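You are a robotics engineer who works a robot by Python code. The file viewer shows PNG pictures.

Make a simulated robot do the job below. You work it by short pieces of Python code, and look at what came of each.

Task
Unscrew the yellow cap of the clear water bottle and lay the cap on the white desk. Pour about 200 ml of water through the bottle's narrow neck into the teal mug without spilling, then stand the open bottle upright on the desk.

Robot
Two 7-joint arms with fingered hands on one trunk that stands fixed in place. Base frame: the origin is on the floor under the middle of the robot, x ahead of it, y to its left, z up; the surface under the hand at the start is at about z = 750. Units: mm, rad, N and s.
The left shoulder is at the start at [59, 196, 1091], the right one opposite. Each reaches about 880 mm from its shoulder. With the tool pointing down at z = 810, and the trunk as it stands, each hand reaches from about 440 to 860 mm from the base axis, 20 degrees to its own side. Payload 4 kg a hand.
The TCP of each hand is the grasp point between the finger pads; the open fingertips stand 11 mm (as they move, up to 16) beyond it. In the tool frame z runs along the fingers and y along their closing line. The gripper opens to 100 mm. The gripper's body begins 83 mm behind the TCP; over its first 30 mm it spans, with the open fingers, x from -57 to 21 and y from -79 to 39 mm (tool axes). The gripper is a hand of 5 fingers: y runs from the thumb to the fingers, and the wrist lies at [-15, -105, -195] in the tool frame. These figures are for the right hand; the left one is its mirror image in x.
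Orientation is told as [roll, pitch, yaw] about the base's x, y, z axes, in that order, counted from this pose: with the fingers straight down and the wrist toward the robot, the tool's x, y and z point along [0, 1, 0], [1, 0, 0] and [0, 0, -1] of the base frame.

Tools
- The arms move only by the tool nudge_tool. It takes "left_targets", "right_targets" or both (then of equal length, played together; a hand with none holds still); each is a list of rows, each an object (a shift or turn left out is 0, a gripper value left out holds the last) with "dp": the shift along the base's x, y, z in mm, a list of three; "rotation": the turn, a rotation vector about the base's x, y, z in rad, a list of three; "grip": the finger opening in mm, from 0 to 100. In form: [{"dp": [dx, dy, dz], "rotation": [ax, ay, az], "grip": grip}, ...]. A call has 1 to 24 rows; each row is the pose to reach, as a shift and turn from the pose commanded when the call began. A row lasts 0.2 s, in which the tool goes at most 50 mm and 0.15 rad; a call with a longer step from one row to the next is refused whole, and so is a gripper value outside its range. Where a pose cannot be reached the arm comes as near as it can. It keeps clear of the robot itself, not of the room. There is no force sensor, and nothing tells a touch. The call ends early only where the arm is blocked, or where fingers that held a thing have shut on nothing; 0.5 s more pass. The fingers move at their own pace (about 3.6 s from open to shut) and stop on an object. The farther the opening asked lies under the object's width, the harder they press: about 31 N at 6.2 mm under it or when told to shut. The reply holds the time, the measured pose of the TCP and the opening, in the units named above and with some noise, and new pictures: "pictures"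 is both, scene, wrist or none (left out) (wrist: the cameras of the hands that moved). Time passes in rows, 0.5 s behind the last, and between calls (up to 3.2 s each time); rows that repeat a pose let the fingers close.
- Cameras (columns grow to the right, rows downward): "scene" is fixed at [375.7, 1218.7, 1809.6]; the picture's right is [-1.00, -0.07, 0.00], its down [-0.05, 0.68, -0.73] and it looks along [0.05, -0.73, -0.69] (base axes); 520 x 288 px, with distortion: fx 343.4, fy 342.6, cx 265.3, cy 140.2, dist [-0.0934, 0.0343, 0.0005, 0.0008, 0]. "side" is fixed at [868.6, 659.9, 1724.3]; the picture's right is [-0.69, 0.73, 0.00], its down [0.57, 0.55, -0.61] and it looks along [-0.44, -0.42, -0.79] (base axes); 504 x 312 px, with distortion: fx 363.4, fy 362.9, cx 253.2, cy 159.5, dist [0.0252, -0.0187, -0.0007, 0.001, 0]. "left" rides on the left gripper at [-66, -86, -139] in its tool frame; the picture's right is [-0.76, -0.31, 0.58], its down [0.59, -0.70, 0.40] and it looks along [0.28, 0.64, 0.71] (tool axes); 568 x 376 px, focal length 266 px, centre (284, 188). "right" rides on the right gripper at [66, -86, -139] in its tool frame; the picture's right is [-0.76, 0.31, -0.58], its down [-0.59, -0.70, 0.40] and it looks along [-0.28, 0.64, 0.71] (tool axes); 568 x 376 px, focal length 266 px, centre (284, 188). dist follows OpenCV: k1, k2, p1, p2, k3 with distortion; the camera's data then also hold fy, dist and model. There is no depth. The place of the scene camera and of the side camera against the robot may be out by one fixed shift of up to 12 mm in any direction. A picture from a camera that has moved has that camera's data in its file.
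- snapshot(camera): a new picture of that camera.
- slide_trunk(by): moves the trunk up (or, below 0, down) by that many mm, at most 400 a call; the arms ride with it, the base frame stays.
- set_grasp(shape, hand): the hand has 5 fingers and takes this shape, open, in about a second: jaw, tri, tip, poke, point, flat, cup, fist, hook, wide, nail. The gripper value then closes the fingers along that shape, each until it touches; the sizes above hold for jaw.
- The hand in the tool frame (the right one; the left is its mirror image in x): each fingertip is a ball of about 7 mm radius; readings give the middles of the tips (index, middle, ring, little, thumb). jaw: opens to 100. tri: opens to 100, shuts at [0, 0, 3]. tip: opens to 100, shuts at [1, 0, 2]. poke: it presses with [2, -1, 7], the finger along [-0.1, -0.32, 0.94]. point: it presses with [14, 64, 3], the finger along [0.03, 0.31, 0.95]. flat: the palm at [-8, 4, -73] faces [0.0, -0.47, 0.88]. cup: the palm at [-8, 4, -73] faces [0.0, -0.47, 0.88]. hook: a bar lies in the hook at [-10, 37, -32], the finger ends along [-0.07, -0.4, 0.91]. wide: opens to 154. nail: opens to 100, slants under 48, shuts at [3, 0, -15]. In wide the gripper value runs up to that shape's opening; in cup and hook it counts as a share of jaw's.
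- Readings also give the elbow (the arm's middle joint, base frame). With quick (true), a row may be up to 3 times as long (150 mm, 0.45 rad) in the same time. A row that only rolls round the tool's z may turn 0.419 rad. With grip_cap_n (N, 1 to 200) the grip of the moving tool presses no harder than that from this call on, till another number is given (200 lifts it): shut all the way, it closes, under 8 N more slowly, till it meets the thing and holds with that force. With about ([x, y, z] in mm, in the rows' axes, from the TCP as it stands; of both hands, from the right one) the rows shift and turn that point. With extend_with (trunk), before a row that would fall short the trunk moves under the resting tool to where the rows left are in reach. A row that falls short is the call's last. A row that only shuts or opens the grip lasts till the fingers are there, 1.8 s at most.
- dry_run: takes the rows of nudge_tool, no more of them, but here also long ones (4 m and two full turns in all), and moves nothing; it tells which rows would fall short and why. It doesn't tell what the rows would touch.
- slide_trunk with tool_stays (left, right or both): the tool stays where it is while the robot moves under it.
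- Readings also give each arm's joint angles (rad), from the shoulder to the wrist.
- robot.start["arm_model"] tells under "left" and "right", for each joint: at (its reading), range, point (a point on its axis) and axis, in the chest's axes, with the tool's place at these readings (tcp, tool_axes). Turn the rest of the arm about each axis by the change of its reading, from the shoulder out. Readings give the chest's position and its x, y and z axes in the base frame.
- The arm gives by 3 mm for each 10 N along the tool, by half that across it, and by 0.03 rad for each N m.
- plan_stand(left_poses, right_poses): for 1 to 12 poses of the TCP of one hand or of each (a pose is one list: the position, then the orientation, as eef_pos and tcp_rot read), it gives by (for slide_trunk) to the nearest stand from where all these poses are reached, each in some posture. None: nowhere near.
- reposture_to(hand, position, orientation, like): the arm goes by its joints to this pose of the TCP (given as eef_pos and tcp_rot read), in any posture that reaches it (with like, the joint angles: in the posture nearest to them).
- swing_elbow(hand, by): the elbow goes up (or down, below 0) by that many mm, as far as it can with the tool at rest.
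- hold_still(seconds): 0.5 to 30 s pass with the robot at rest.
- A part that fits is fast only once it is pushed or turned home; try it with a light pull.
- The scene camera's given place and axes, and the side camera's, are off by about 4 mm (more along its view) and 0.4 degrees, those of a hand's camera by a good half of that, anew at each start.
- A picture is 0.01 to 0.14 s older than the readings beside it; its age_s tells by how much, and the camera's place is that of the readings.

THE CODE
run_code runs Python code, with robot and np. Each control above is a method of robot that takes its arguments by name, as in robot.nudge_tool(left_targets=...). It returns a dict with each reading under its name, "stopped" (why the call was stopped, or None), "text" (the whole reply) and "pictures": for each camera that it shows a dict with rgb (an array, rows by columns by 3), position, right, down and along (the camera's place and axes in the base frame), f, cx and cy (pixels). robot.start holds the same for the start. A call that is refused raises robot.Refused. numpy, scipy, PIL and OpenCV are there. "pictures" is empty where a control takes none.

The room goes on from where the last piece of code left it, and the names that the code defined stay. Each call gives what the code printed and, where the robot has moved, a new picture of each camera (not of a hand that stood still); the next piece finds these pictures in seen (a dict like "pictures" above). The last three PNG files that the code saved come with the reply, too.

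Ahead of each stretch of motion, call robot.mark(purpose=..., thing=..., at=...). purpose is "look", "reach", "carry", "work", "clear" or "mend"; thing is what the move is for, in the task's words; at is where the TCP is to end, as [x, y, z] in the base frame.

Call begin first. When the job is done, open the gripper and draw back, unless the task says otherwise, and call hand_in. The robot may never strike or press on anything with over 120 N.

Request:
begin()

```text
The code runs in /workdir/runs/start0.
time: 0.0
left_eef_pos: [433.8, 451.0, 1148.2]
left_tcp_rot: [0.0, -0.001, 0.001]
left_grip_width: 99.7
left_shape: jaw
left_fingertips: [[-6.4, 55.1, -0.3], [10.9, 57.4, 3.8], [28.2, 57.8, -0.3], [43.0, 52.9, -20.7], [0.3, -57.6, 2.3]]
left_joint angles: [0.449, 1.812, 0.253, 1.81, 1.773, -1.438, 0.295]
left_elbow: [58.5, 528.6, 1187.2]
right_eef_pos: [570.4, 71.2, 1177.3]
right_tcp_rot: [-0.001, 0.001, 0.0]
right_grip_width: 100.0
right_shape: jaw
right_fingertips: [[5.9, 55.4, -0.3], [-11.9, 56.5, 3.5], [-27.3, 57.2, 0.0], [-42.3, 52.3, -21.7], [0.3, -58.2, 2.6]]
right_joint angles: [2.129, 0.143, -1.304, 1.337, -1.838, 1.745, -2.0]
right_elbow: [367.0, -218.0, 1239.8]
trunk travel left (down, up): [-290.0, 456.0]
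chest position: [39.1, 0.8, 1093.2]
chest axes: [[0.9915, -0.0003, -0.1299], [0.0002, 1.0, -0.0002], [0.1299, 0.0001, 0.9915]]
at 0 s; pictures: scene, right, left, side
```

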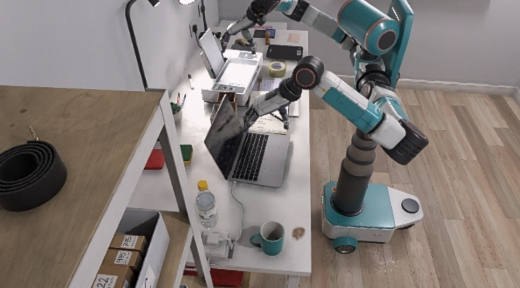

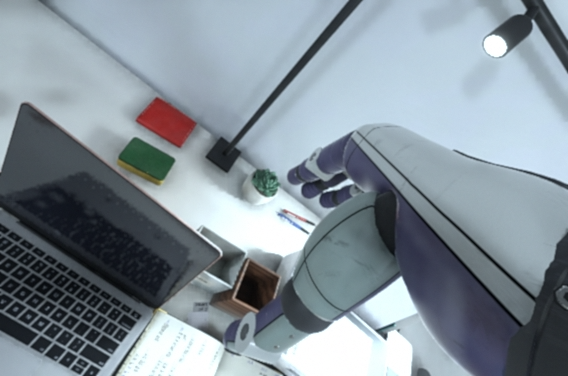

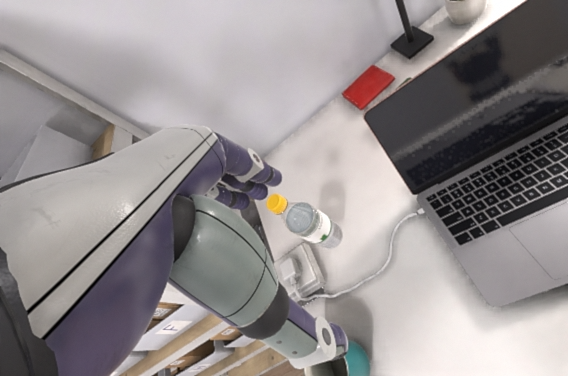

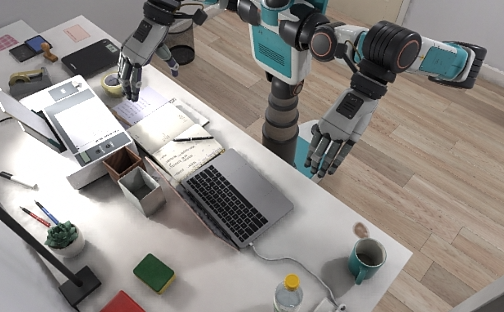

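```python
import json, cv2
from PIL import Image
S=robot.start
print(S.keys())
print(json.dumps(S['arm_model'],default=lambda o:o.tolist())[:4000])
for k,p in S['pictures'].items():
    print(k,{a:(b if a!='rgb' else b.shape) for a,b in p.items()})
def save(p,name,box=None,s=3):
    im=Image.fromarray(np.asarray(p['rgb'] if isinstance(p,dict) else p).astype(np.uint8))
    if box: im=im.crop(box)
    im=im.resize((int(im.width*s),int(im.height*s)),Image.BICUBIC); im.save(name)
save(S['pictures']['scene'],'a.png',s=3)
save(S['pictures']['side'],'b.png',s=3)
save(S['pictures']['left'],'c.png',s=2.5)
```

```text
dict_keys(['stopped', 'text', 'time', 'left_eef_pos', 'left_tcp_rot', 'left_grip_width', 'left_shape', 'left_fingertips', 'left_joint angles', 'left_elbow', 'right_eef_pos', 'right_tcp_rot', 'right_grip_width', 'right_shape', 'right_fingertips', 'right_joint angles', 'right_elbow', 'trunk travel left (down, up)', 'chest position', 'chest axes', 'pictures', 'arm_model'])
{"left": {"at": [0.4489, 1.81113, 0.25307, 1.80973, 1.77413, -1.43885, 0.29444], "range": [[-1.15192, 2.96706], [-0.40143, 2.56563], [-2.56563, 2.56563], [0.03491, 2.51327], [-2.86234, 2.86234], [-2.00713, 2.00713], [-3.00197, 3.00197]], "point": [[19.5, 125.0, 0.3], [19.5, 196.0, 0.3], [8.9, 296.0, 22.4], [7.3, 527.5, 93.4], [87.8, 526.6, 162.2], [253.5, 464.6, 285.1], [292.0, 464.6, 245.8]], "axis": [[0.0, -1.0, -0.0002], [0.9008, -0.0001, 0.4343], [0.1034, -0.9712, -0.2145], [0.6339, 0.2306, -0.7382], [-0.7691, 0.2879, -0.5706], [-0.2073, -0.9569, -0.2033], [-0.7004, 0.0001, 0.7137]], "slides": [false, false, false, false, false, false, false], "tcp": [383.1, 449.6, 105.4], "tool_axes": [[0.0003, 1.0, 0.0001], [0.9915, -0.0003, 0.1299], [0.1299, 0.0001, -0.9915]]}, "right": {"at": [2.12965, 0.14399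, -1.30341, 1.33762, -1.83766, 1.74481, -2.00015], "range": [[-1.15192, 2.96706], [-0.40143, 2.56563], [-2.56563, 2.56563], [0.03491, 2.51327], [-2.86234, 2.86234], [-2.00713, 2.00713], [-3.00197, 3.00197]], "point": [[19.5, -125.4, 0.2], [19.5, -196.4, 0.2], [105.9, -211.2, 54.3], [306.7, -216.6, 189.5], [349.1, -136.8, 244.6], [386.1, 56.1, 333.1], [424.6, 56.1, 293.8]], "axis": [[0.0, -1.0, -0.0002], [0.5305, 0.0002, -0.8477], [0.8389, -0.1435, 0.525], [-0.5438, -0.2616, 0.7974], [0.1715, 0.8955, 0.4108], [-0.649, 0.4164, -0.6367], [0.7003, 0.0, -0.7138]], "slides": [false, false, false, false, false, false, false], "tcp": [515.7, 71.1, 153.4], "tool_axes": [[0.0001, 1.0, 0.0002], [0.9915, -0.0002, 0.1297], [0.1297, 0.0001, -0.9915]]}}
scene {'position': array([ 375.7, 1218.7, 1809.6]), 'right': array([-0.9976, -0.0691,  0.    ]), 'down': array([-0.0474,  0.6842, -0.7278]), 'along': array([ 0.0503, -0.726 , -0.6858]), 'f': 343.4, 'cx': 265.3, 'cy': 140.2, 'fy': 342.6, 'dist': array([-0.0934,  0.0343,  0.0005,  0.0008,  0.    ]), 'model': 'radial', 'age_s': 0.039, 'rgb': (288, 520, 3)}
right {'position': array([ 483.7,  137.3, 1317. ]), 'right': array([ 0.3077, -0.7564,  0.5773]), 'down': array([-0.7037, -0.5893, -0.3969]), 'along': array([ 0.6404, -0.2841, -0.7136]), 'f': 266.5, 'cx': 284.0, 'cy': 188.0, 'age_s': 0.055, 'rgb': (376, 568, 3)}
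left {'position': array([ 346.1,  384.8, 1283.3]), 'right': array([-0.3084, -0.7566, -0.5766]), 'down': array([-0.7029,  0.5897, -0.3978]), 'along': array([ 0.641 ,  0.2826, -0.7137]), 'f': 266.5, 'cx': 284.0, 'cy': 188.0, 'age_s': 0.034, 'rgb': (376, 568, 3)}
side {'position': array([ 868.6,  659.9, 1724.3]), 'right': array([-0.6881,  0.7257,  0.    ]), 'down': array([ 0.575 ,  0.5452, -0.61  ]), 'along': array([-0.4427, -0.4197, -0.7924]), 'f': 363.4, 'cx': 253.2, 'cy': 159.5, 'fy': 362.9, 'dist': array([ 0.0252, -0.0187, -0.0007,  0.001 ,  0.    ]), 'model': 'radial', 'age_s': 0.045, 'rgb': (312, 504, 3)}
at 0 s; pictures: a.png, b.png, c.png
```

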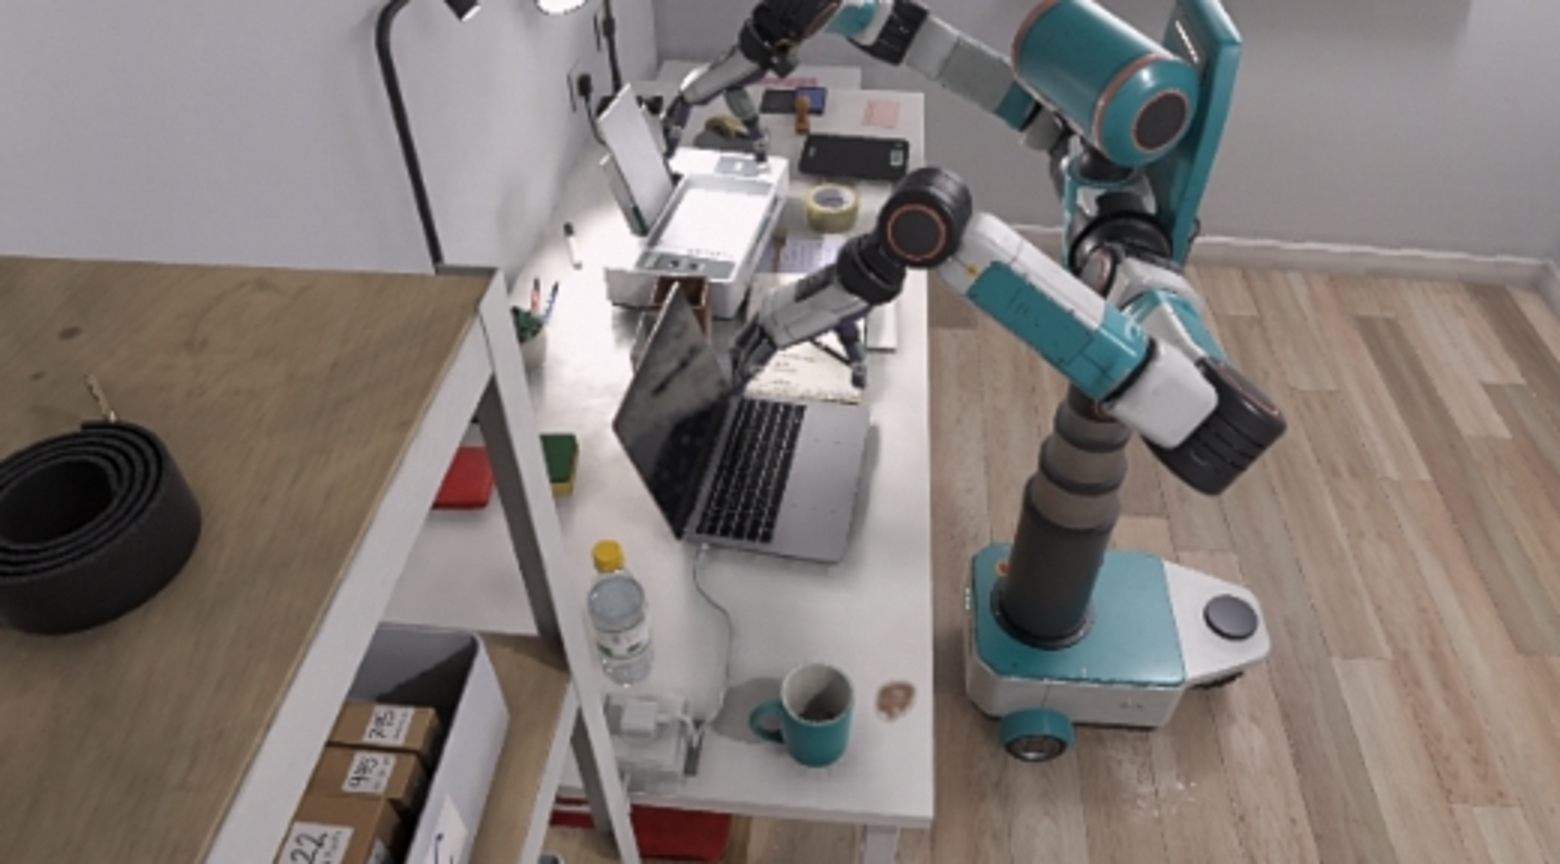

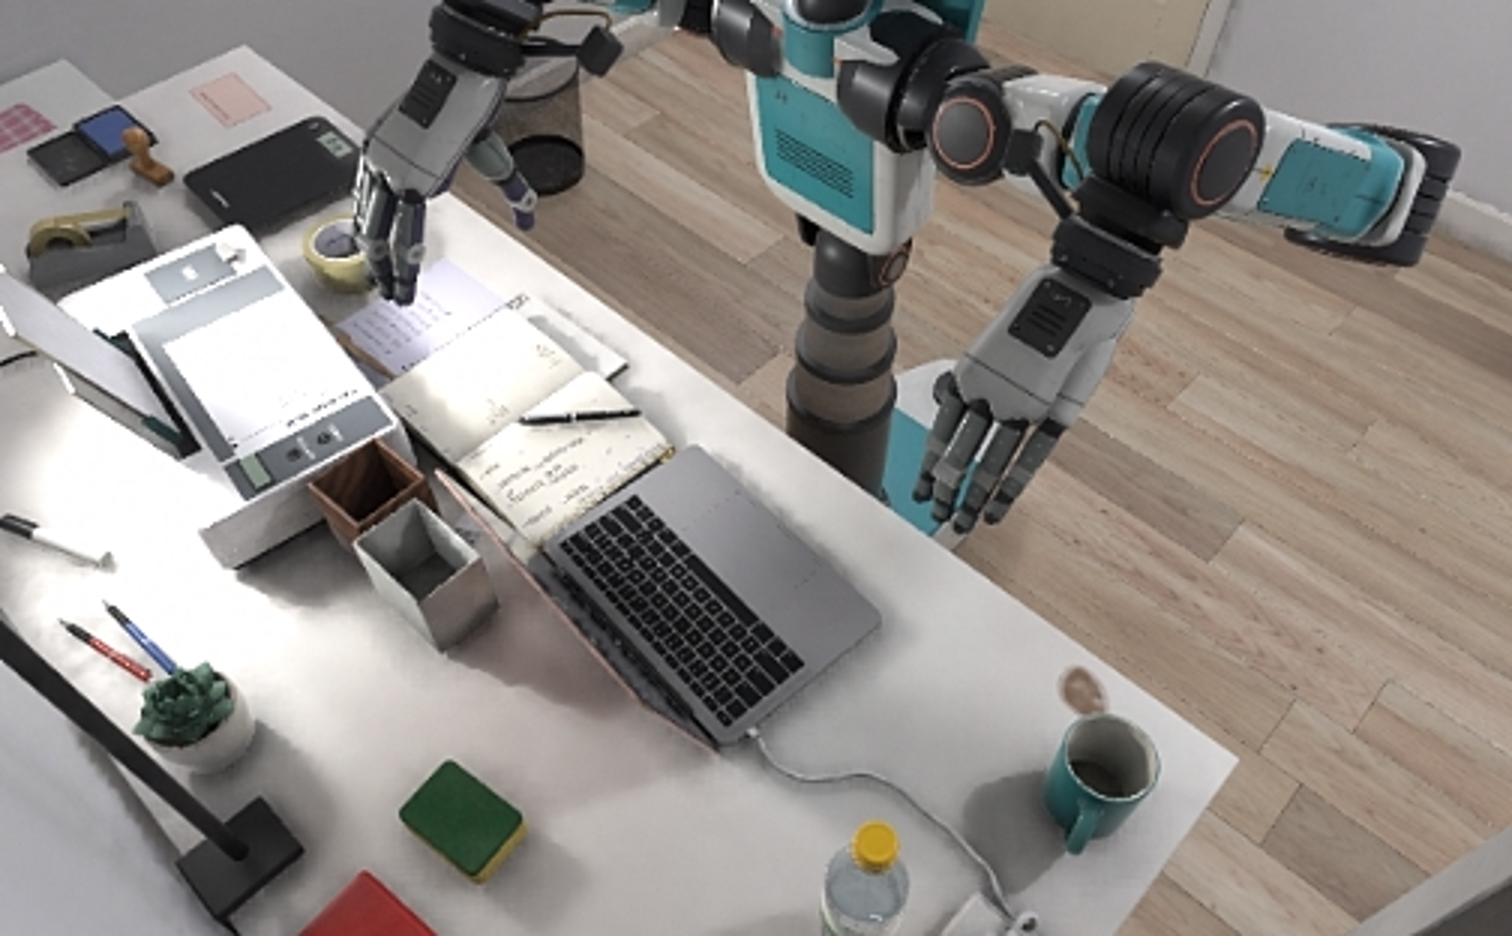

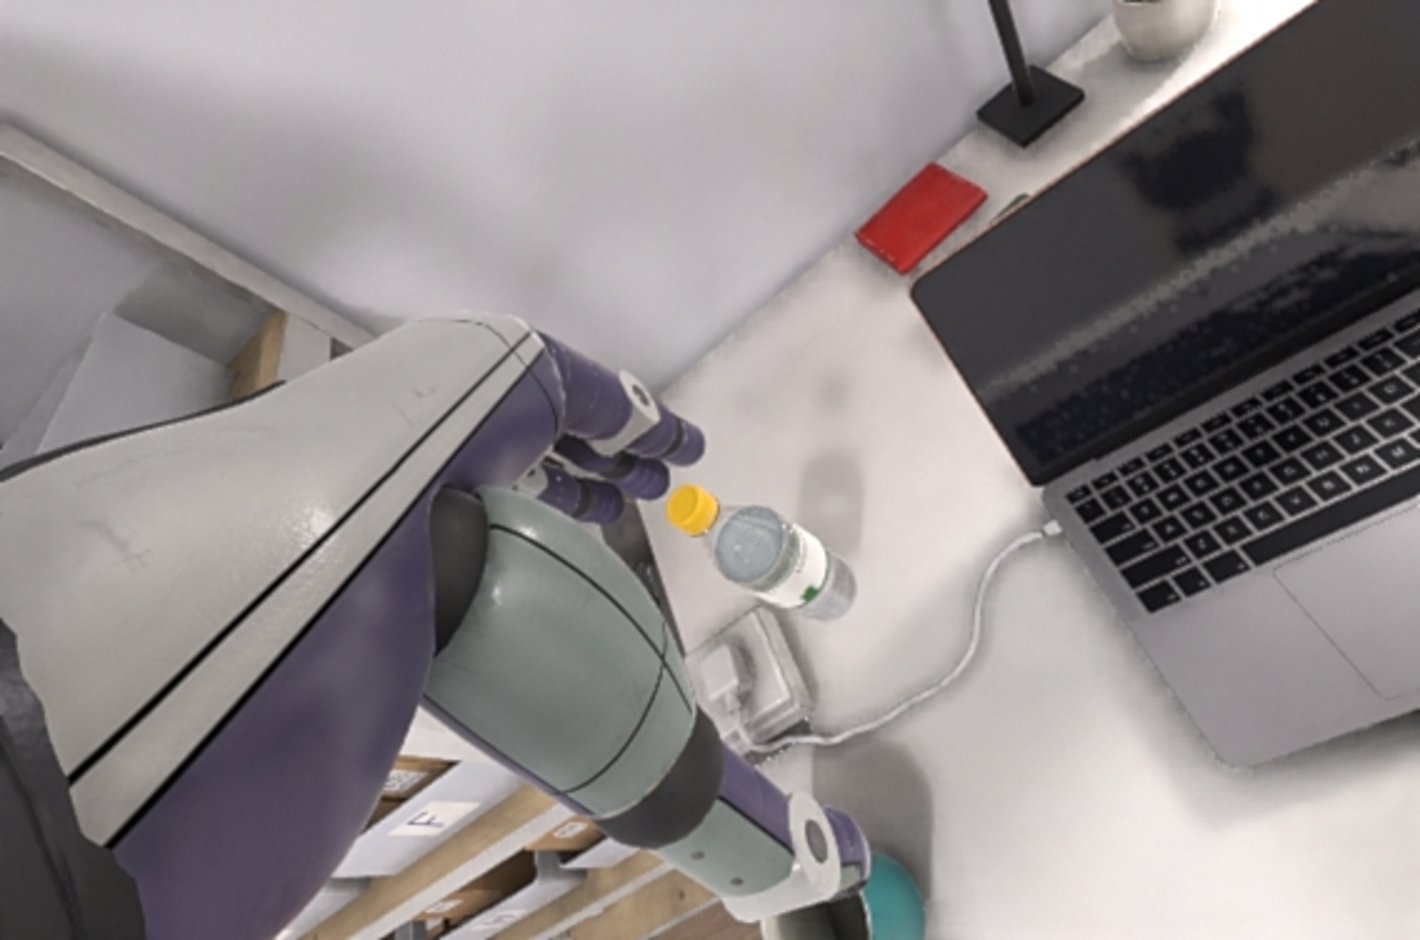

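```python
from scipy.spatial.transform import Rotation as Rot
def K(p): return np.array([[p['f'],0,p['cx']],[0,p.get('fy',p['f']),p['cy']],[0,0,1.]])
def D(p): return np.array(p.get('dist',np.zeros(5)),float)
def Rc(p): return np.array([p['right'],p['down'],p['along']],float)
def ray(p,uv):
    n=cv2.undistortPoints(np.array([[uv]],float),K(p),D(p))[0,0]
    d=Rc(p).T@np.array([n[0],n[1],1]); return np.array(p['position'],float),d/np.linalg.norm(d)
def proj(p,X):
    X=np.atleast_2d(np.array(X,float)); c=(X-p['position'])@Rc(p).T
    return cv2.projectPoints(c,np.zeros(3),np.zeros(3),K(p),D(p))[0][:,0]
def onz(p,uv,z):
    o,d=ray(p,uv); return o+d*(z-o[2])/d[2]
def tri(*obs):
    A=np.zeros((3,3));b=np.zeros(3);rs=[]
    for p,uv in obs:
        o,d=ray(p,uv);M=np.eye(3)-np.outer(d,d);A+=M;b+=M@o;rs.append((o,M))
    X=np.linalg.solve(A,b);return X,[round(float(np.linalg.norm(M@(X-o))),1) for o,M in rs]
def avg(cam,n=6):
    ims=[]
    for i in range(n):
        r=robot.snapshot(camera=cam);p=r['pictures'][cam];ims.append(p['rgb'].astype(float))
    p=dict(p);p['rgb']=np.mean(ims,0).round().astype(np.uint8);return p
def zoom(p,name,box,s,grid=10,pts=None,lines=None):
    from PIL import ImageDraw
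    im=Image.fromarray(p['rgb']).crop(box);im=im.resize((im.width*s,im.height*s),Image.BICUBIC)
    d=ImageDraw.Draw(im)
    f=lambda u,v:((u-box[0]+.5)*s,(v-box[1]+.5)*s)
    if grid:
        for u in range((box[0]//grid+1)*grid,box[2],grid):
            x=f(u,0)[0];d.line([x,0,x,8],fill='red');d.text((x+2,8),str(u),fill='red')
            for v in range((box[1]//grid+1)*grid,box[3],grid):
                y=f(u,v)[1];d.ellipse([x-1,y-1,x+1,y+1],fill='red')
        for v in range((box[1]//grid+1)*grid,box[3],grid):
            y=f(0,v)[1];d.line([0,y,8,y],fill='red');d.text((10,y-4),str(v),fill='red')
    if pts is not None:
        for u,v in pts:
            x,y=f(u,v);d.ellipse([x-2,y-2,x+2,y+2],fill='blue')
    if lines is not None:
        for L in lines: d.line([f(u,v) for u,v in L],fill=(255,0,255),width=1)
    im.save(name)
P0={c:avg(c) for c in ['scene','side','left','right']}
print(robot.snapshot(camera='left')['text'])
zoom(P0['scene'],'a.png',(170,165,320,285),9)
zoom(P0['side'],'b.png',(260,210,420,312),9)
zoom(P0['left'],'c.png',(250,170,380,320),8)
```

```text
taken
at 0 s; pictures: a.png, b.png, c.png
```

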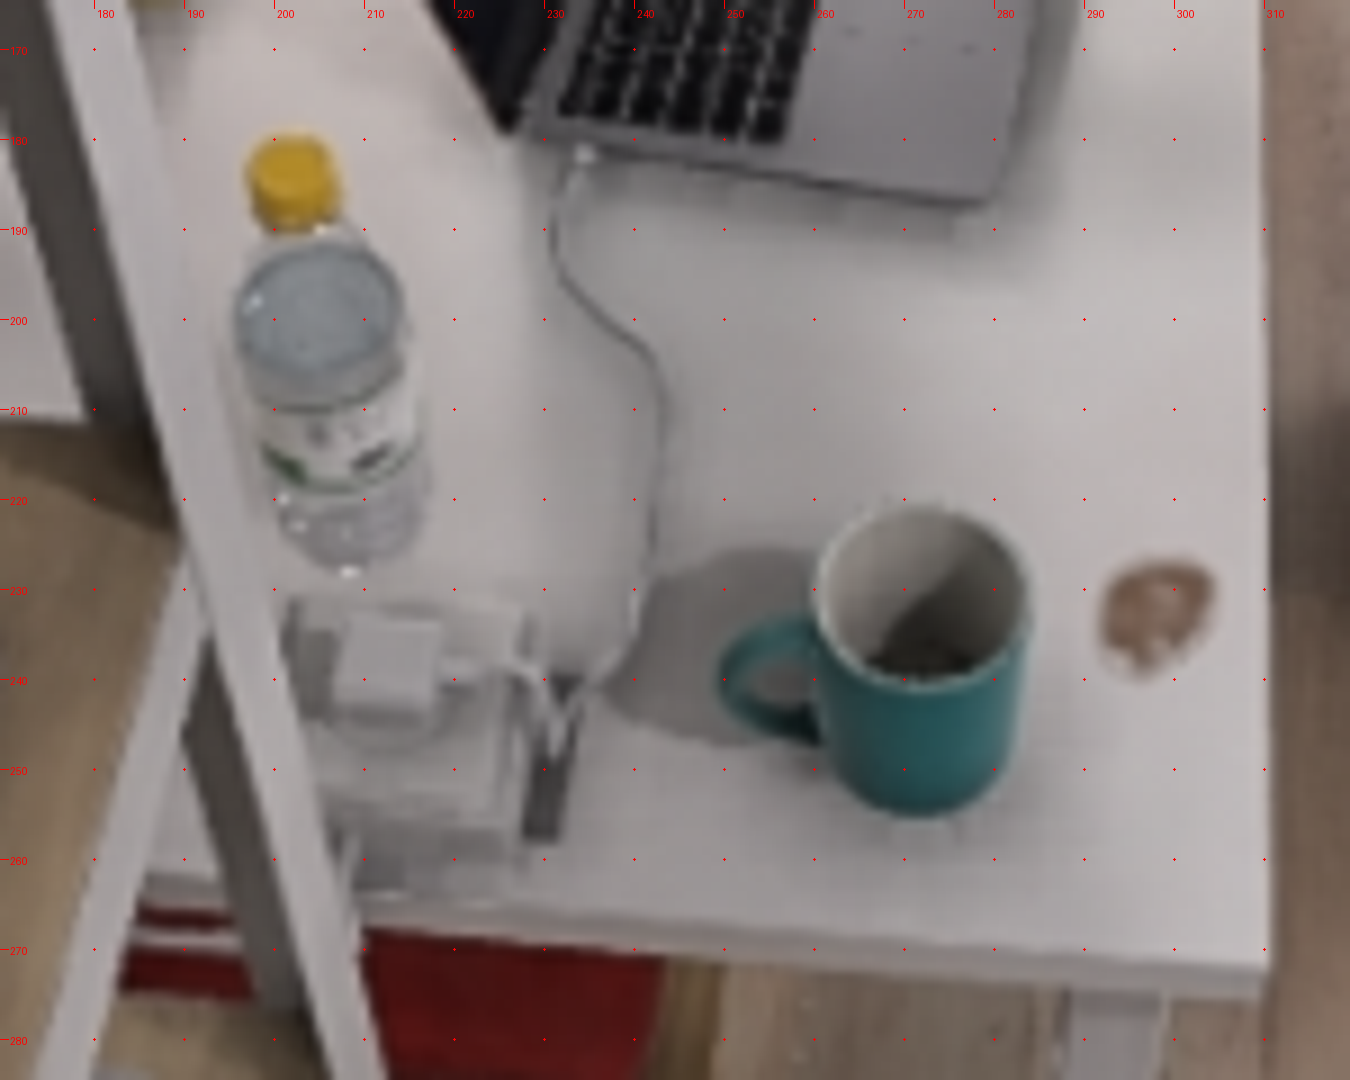

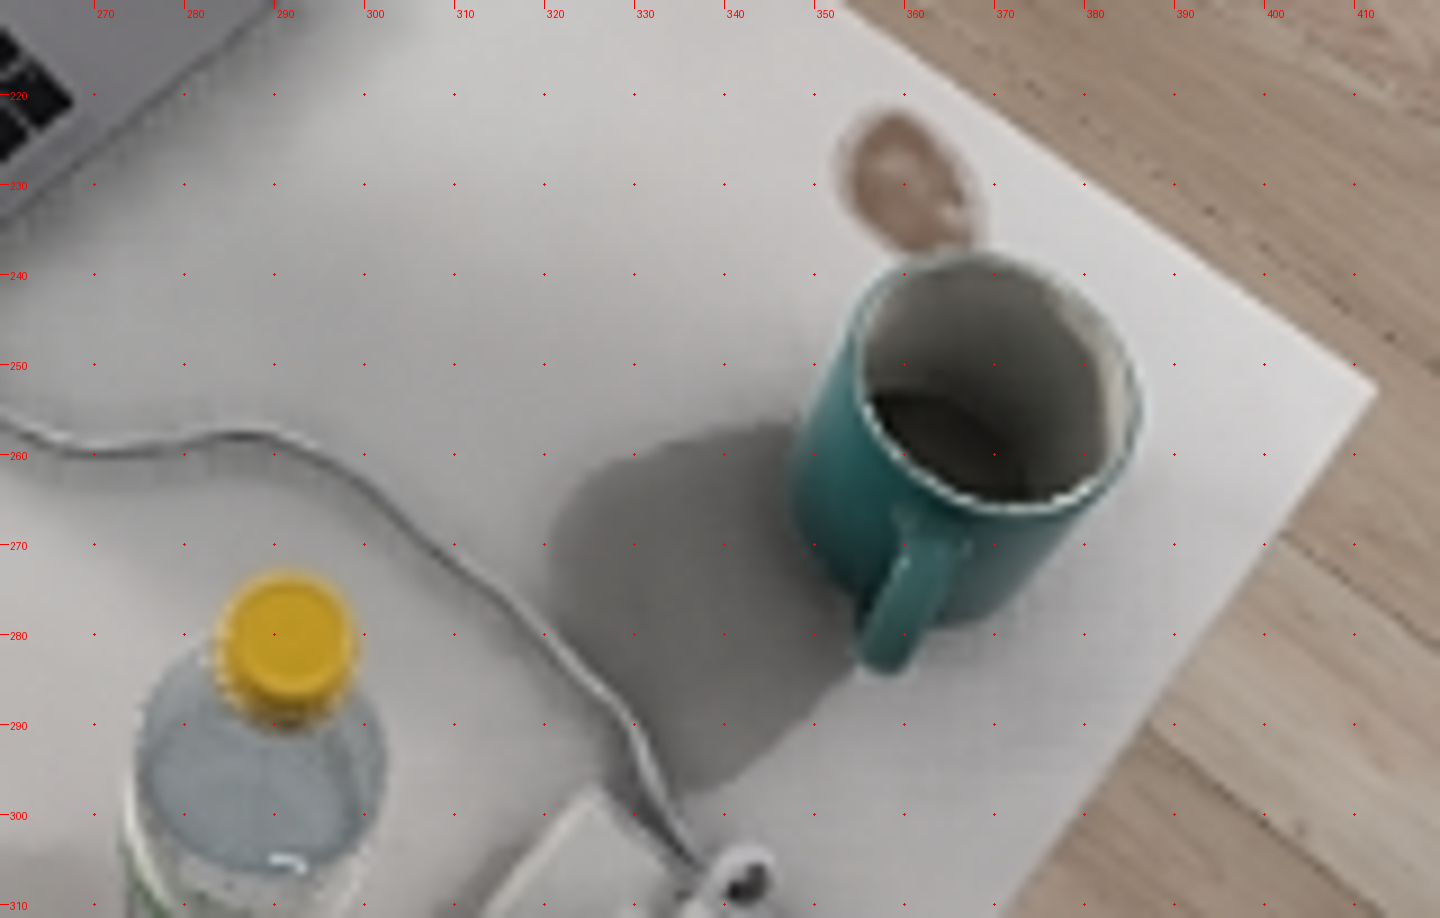

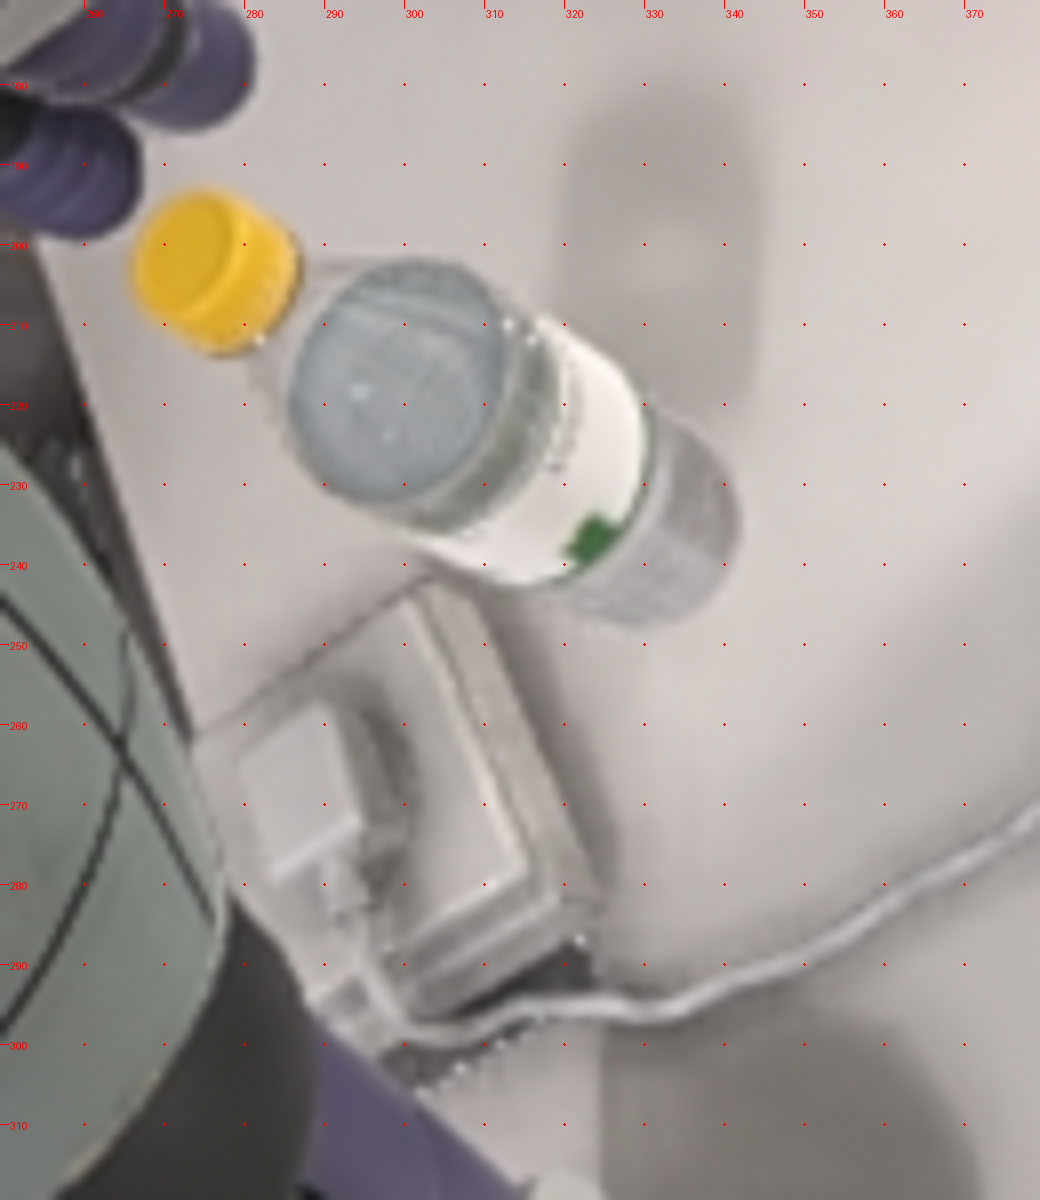

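```python
sc,sd,lf,rt=P0['scene'],P0['side'],P0['left'],P0['right']
np.set_printoptions(precision=1,suppress=True)
print('cap',tri((sc,(202,183.3)),(sd,(291.7,280))))
print('cap',tri((sc,(202,183.3)),(sd,(291.7,280)),(lf,(272.8,201.2))))
print('cap',tri((sd,(291.7,280)),(lf,(272.8,201.2))))
print('cap',tri((sc,(202,183.3)),(lf,(272.8,201.2))))
print('water',tri((sc,(205,199)),(sd,(288.5,293.5))),tri((sc,(205,199)),(sd,(288.5,293.5)),(lf,(299.3,217.3))))
print('mug',tri((sc,(271.8,230.8)),(sd,(370.3,252))))
print('corner',tri((sc,(310.5,271.5)),(sd,(412.5,253))))
print('stain',tri((sc,(298,232.5)),(sd,(360.3,230))))
print('plug',tri((sc,(234.3,181.7)),(sd,(250.5,244.5))),tri((sc,(234.3,181.7)),(sd,(250.5,244.5)),(lf,(420,211))))
print('plug z',onz(lf,(420,211),757))
print('lap top corner',tri((sc,(205,142)),(lf,(364.5,116))), tri((rt,(24,103)),(lf,(364.5,116))))
zoom(sc,'a.png',(0,60,260,288),5,grid=20)
zoom(rt,'b.png',(0,0,568,376),3,grid=20)
zoom(lf,'c.png',(0,0,568,376),3,grid=20)
```

```text
cap (array([622.8, 537.6, 966.7]), [2.1, 2.1])
cap (array([622.7, 537.9, 966.9]), [2.1, 2.1, 0.4])
cap (array([621.4, 536.9, 968.3]), [0.6, 0.6])
cap (array([624. , 538.8, 965.5]), [0.4, 0.4])
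water (array([623.9, 538. , 884.1]), [1.4, 1.4]) (array([623.4, 538.1, 883.4]), [1.6, 1.4, 1.1])
mug (array([393.4, 618. , 847.2]), [4.4, 4.4])
corner (array([261.3, 700.4, 748.6]), [5.1, 5.1])
stain (array([301.9, 555.7, 747.9]), [5.9, 5.9])
plug (array([557.5, 354.4, 760.6]), [1.5, 1.5]) (array([557.6, 356.9, 763.3]), [1.1, 2.6, 1.7])
plug z [559.7 358.2 757. ]
lap top corner (array([654.8, 340.7, 956.9]), [0.1, 0.1]) (array([662.1, 340.5, 950.9]), [1.4, 1.4])
at 0 s; pictures: a.png, b.png, c.png
```

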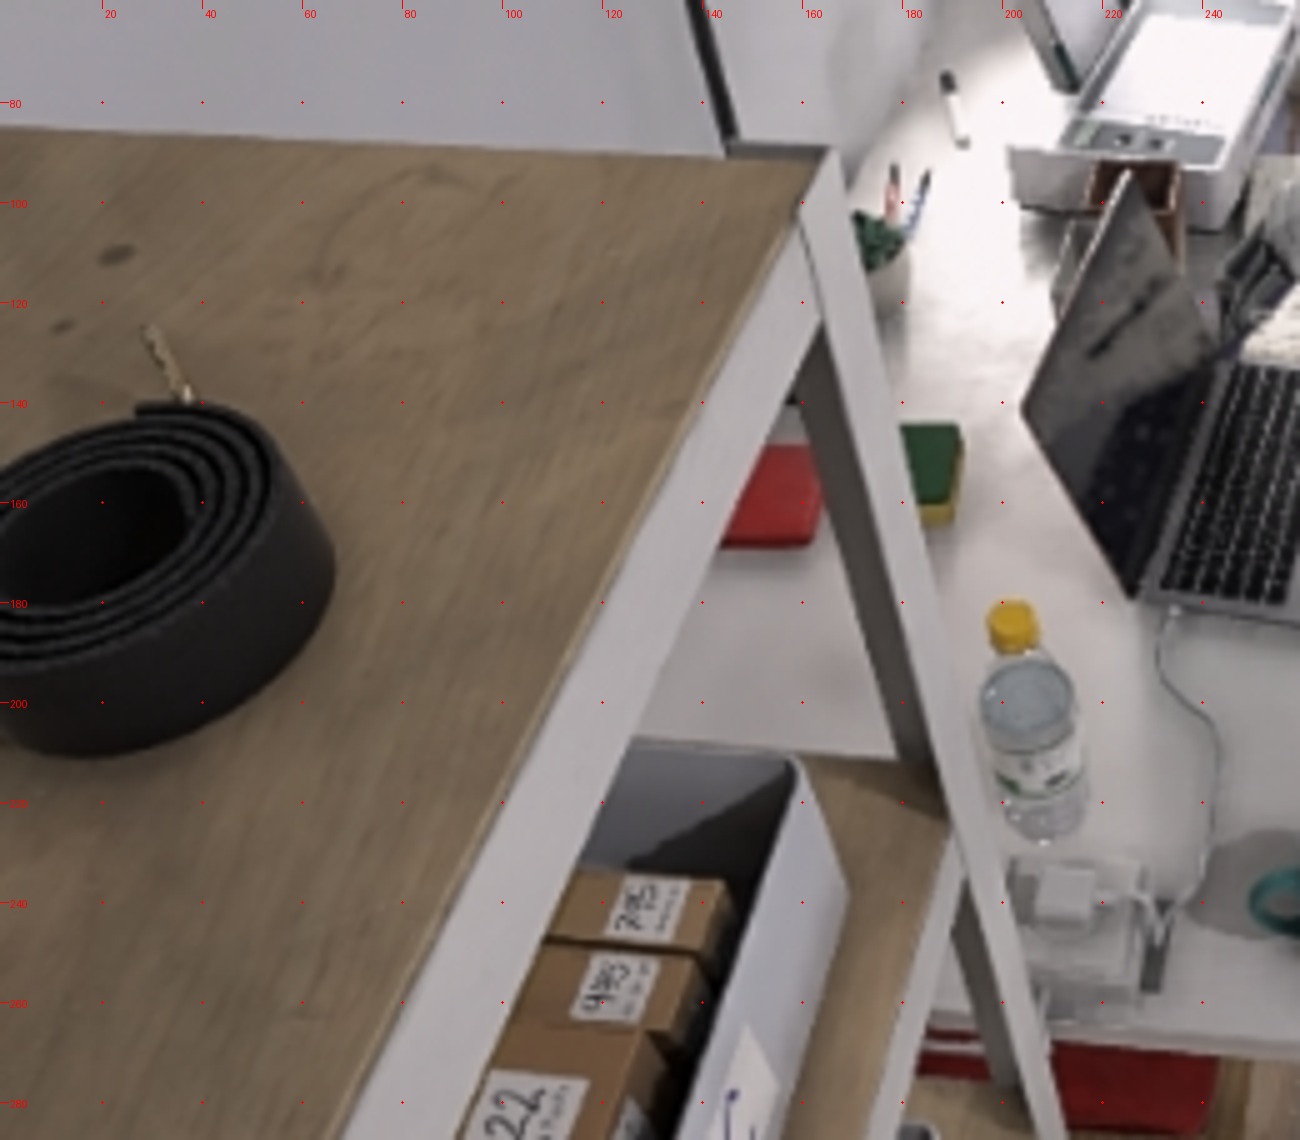

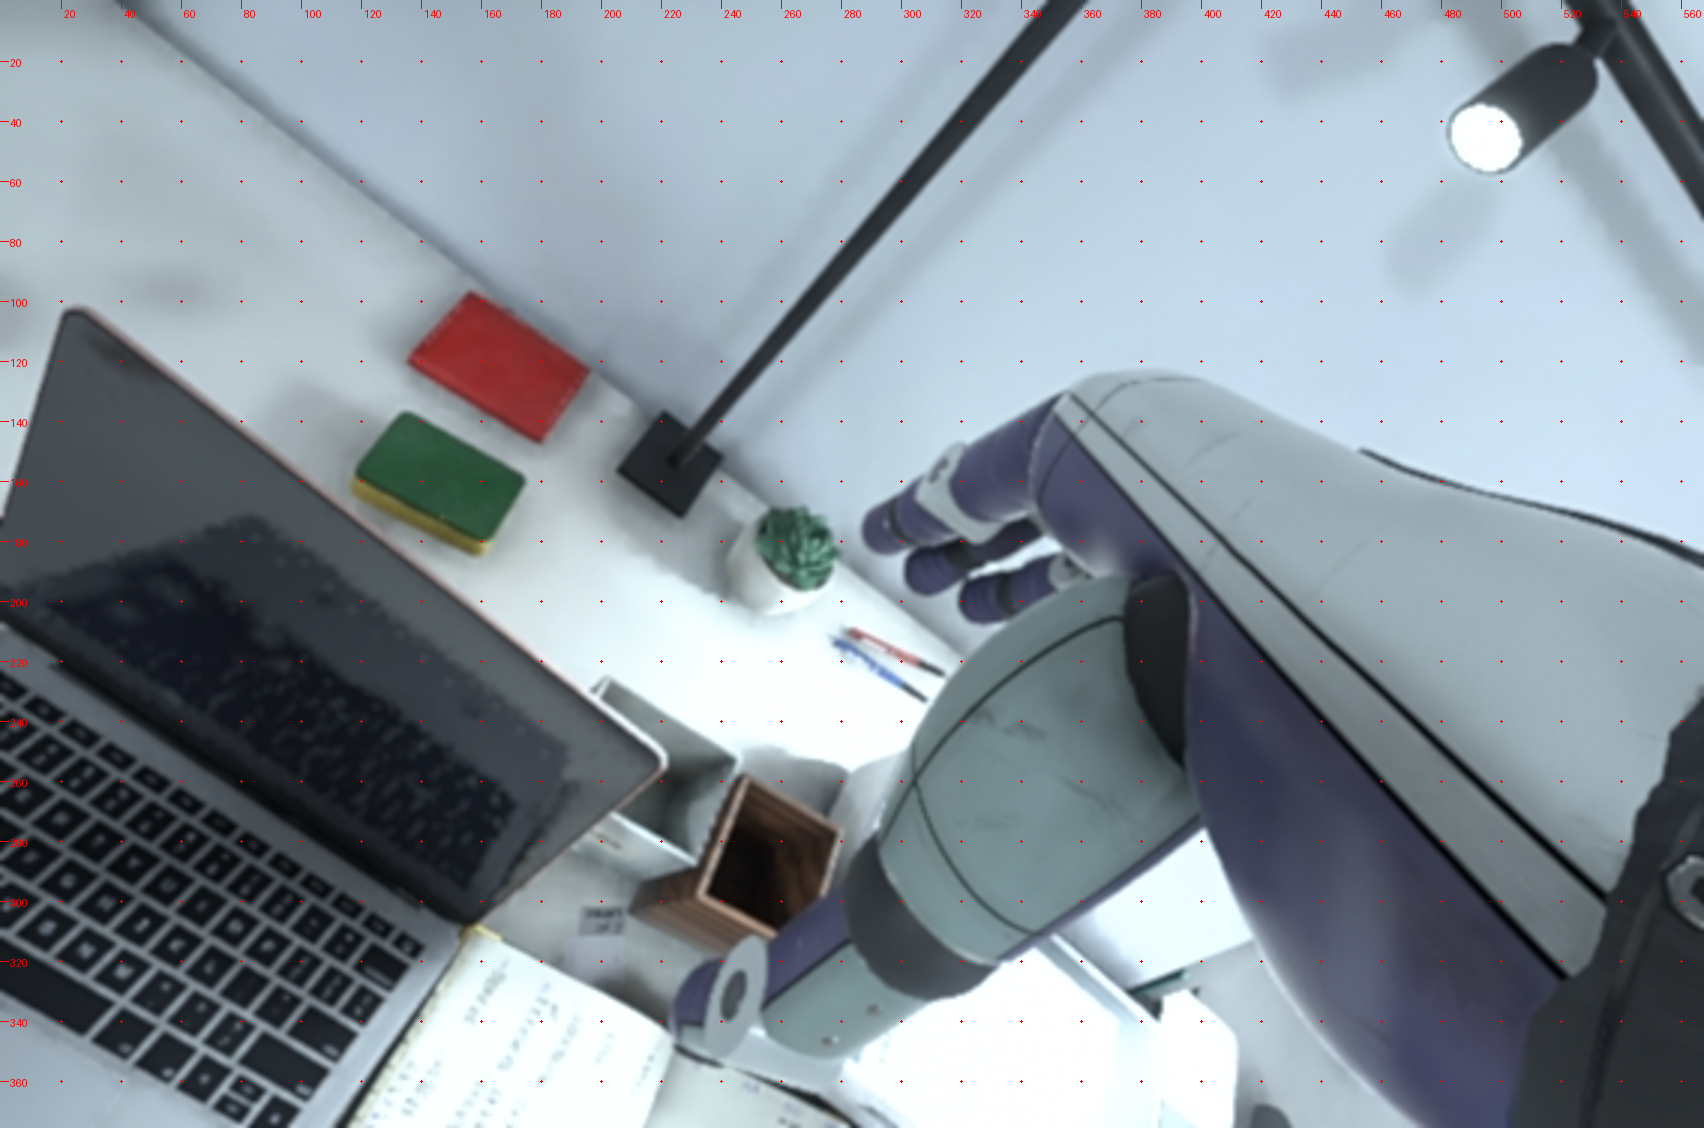

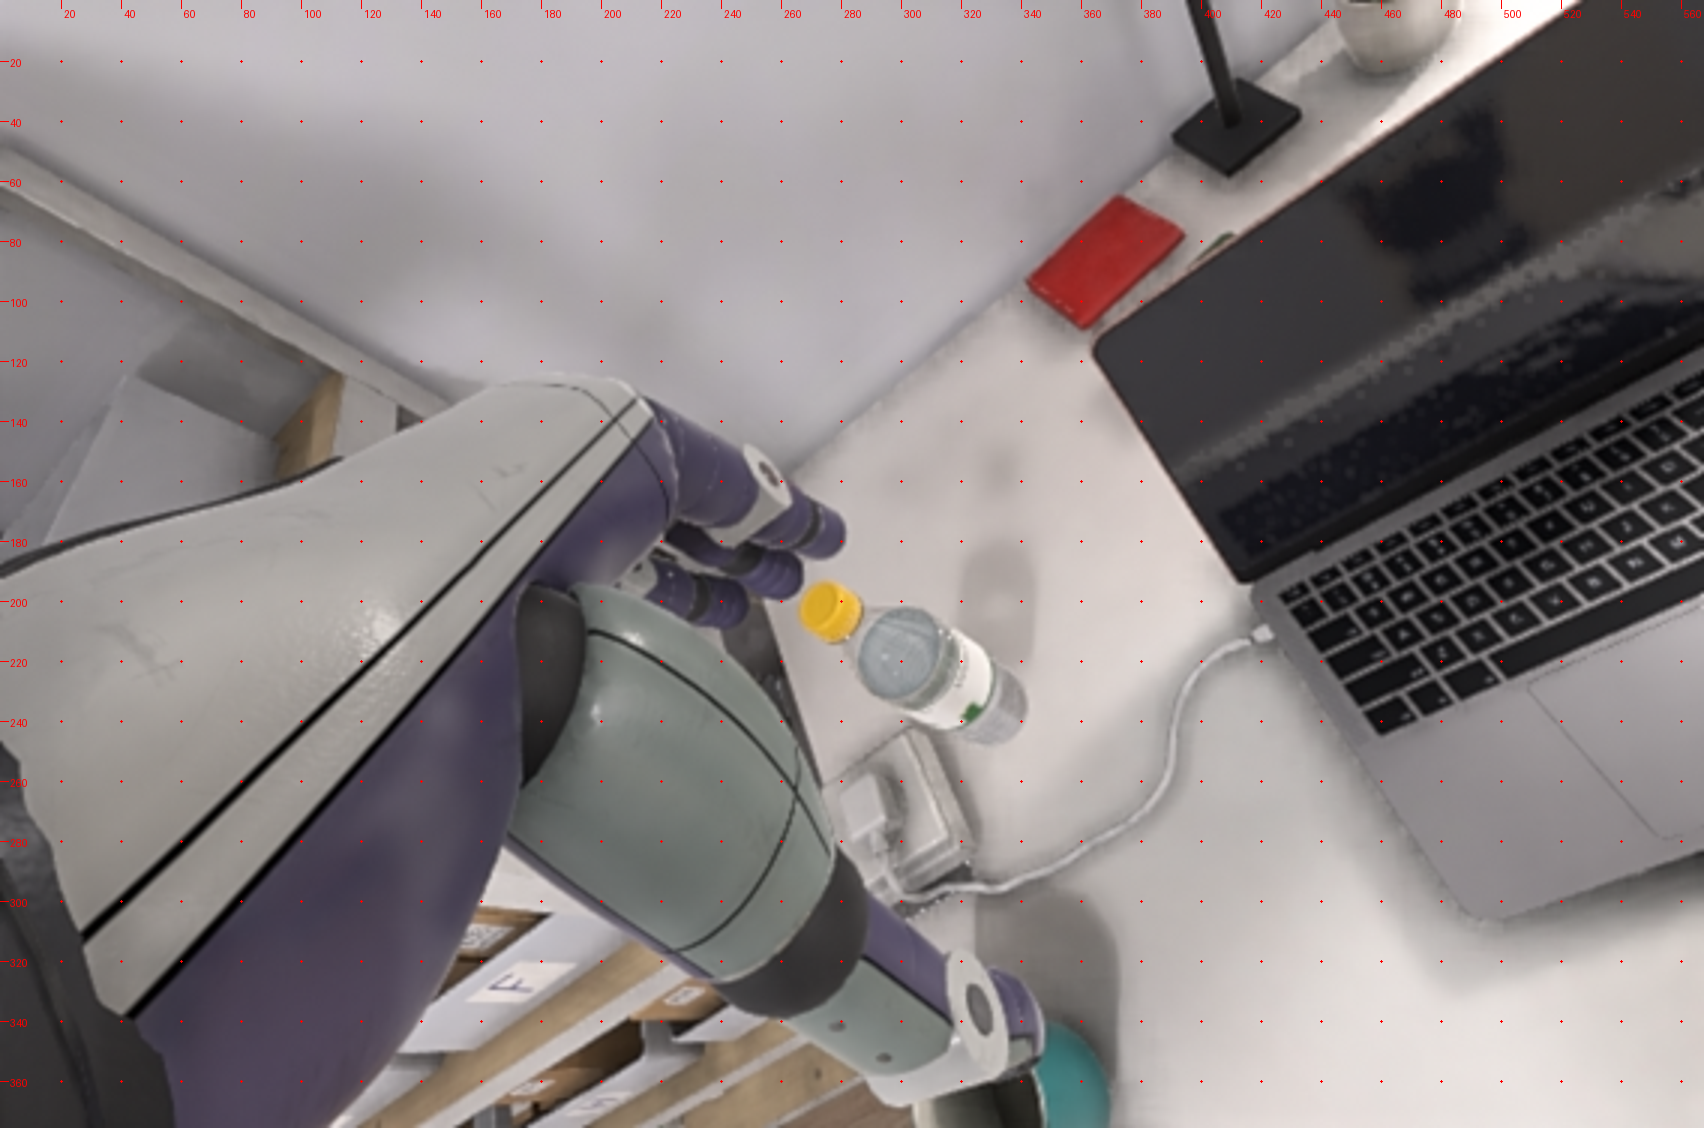

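```python
from scipy.optimize import least_squares
def circ(c,r,n=60):
    t=np.linspace(0,2*np.pi,n);return np.c_[c[0]+r*np.cos(t),c[1]+r*np.sin(t),np.full(n,c[2])]
def fitc(p,pts,z):
    X=np.array([onz(p,q,z)[:2] for q in pts]);c0=X.mean(0)
    r=least_squares(lambda a:np.linalg.norm(X-a[:2],axis=1)-a[2],[*c0,30]);return r.x,r.fun
def zp(box,s,pts): return [(x/s+box[0]-.5,y/s+box[1]-.5) for x,y in pts]
print('mug side',fitc(sd,zp((260,210),9,[(965,252),(1040,268),(1110,325),(1138,400),(1110,475),(1020,510),(930,482),(870,420),(858,350),(890,280)]),847))
print('mug scene',fitc(sc,zp((170,165),9,[(915,504),(990,530),(1028,595),(1000,660),(925,686),(850,660),(815,590),(840,530)]),847))
print('water left',fitc(lf,zp((250,170),8,[(420,259),(480,285),(505,360),(480,440),(430,490),(370,505),(310,470),(289,400),(310,330),(360,278)]),884))
print('water side',fitc(sd,zp((260,210),9,[(135,760),(160,680),(350,690),(385,760),(350,845),(270,875),(180,845)]),884))
print('water scene',fitc(sc,zp((170,165),9,[(320,241),(380,262),(403,305),(380,355),(315,378),(255,358),(236,312),(262,262)]),884))
print('cap side',fitc(sd,zp((260,210),9,[(290,570),(340,590),(357,640),(335,688),(290,703),(240,683),(221,635),(242,588)]),967))
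print('cap left',fitc(lf,zp((250,170),8,[(205,189),(165,205),(135,250),(135,290),(165,318),(205,305),(238,265),(240,220)]),967))
for n,q in [('chg',(301,243)),('chg',(319,283)),('chg',(274,262))]: print(n,onz(lf,q,780))
for q in [(202,231),(227,232),(226,257),(204,255)]: print('chg sc',onz(sc,q,780))
print('plug top',tri((sc,(212.7,237)),(lf,(286.5,268))))
print('laptop',onz(sc,(279,187),760),onz(sc,(226,179),760),onz(sc,(290,134),760),onz(lf,(495,306),760))
print('desk edge',onz(sc,(310,180),750),onz(sc,(308,40),750),onz(sc,(210,265),750))
# shelf front post
for z in [1500,1400,1300,1200,1100]: print(z,onz(sc,(166,90),z))
for z in [900,700,500,300,0]: print(z,onz(sc,(212,285),z))
B=np.array([623.,538.])
for nm,p,box,s in [('a.png',sc,(185,172,230,235),16),('b.png',sd,(262,262,316,312),16),('c.png',lf,(260,185,350,255),14)]:
    L=[proj(p,circ([*B,z],r)) for z,r in [(967,16.5),(948,16.5),(884,31),(750,31)]]
    zoom(p,nm,box,s,lines=L)
```

```text
mug side (array([388.6, 614.1,  38.7]), array([-0.2,  0. ,  0.3,  0.3, -0.4, -0.4,  0.2,  0.9, -0.5, -0.2]))
mug scene (array([396.3, 620.3,  37.8]), array([-0.3, -1.1,  0.5,  0.9, -0.3, -0.8, -0.1,  1.3]))
water left (array([623.4, 539. ,  30.5]), array([ 0.1, -0. , -0.3, -0.1,  0.3,  0.2, -0.5,  0. ,  0.2, -0. ]))
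water side (array([622.9, 536.2,  30.4]), array([ 0.7, -0.1, -1.2,  1.4,  0.4, -1.1, -0. ]))
water scene (array([625.2, 538.3,  31.4]), array([ 0.6, -1.5, -0.2,  1.3,  0. , -0.7, -0.6,  1.1]))
cap side (array([621.5, 536.3,  15.8]), array([-0.2,  0.7, -0.2, -0.3, -0.2,  0.6,  0.1, -0.5]))
cap left (array([622.4, 538. ,  14.5]), array([-0. , -0. ,  0.2, -0.1,  0. , -0.2,  0.4, -0.2]))
chg [634. 600. 780.]
chg [535.2 597.4 780. ]
chg [633.  682.5 780. ]
chg sc [636.9 598.9 780. ]
chg sc [550.4 596.1 780. ]
chg sc [540.1 688.9 780. ]
chg sc [612.7 687.5 780. ]
plug top (array([587.5, 638.8, 812.5]), [1.5, 1.5])
laptop [381.  369.9 760. ] [593.4 344.  760. ] [343.5  58.7 760. ] [379.4 363.3 760. ]
desk edge [258.3 317.5 750. ] [ 238.8 -889.   750. ] [593.1 706.  750. ]
1500 [ 562.6  786.4 1500. ]
1400 [ 622.9  646.7 1400. ]
1300 [ 683.3  507.1 1300. ]
1200 [ 743.6  367.5 1200. ]
1100 [ 804.   227.8 1100. ]
900 [546.7 835.6 900. ]
700 [584.2 751.4 700. ]
500 [621.8 667.2 500. ]
300 [659.4 583.  300. ]
0 [715.8 456.6   0. ]
at 0 s; pictures: a.png, b.png, c.png
```

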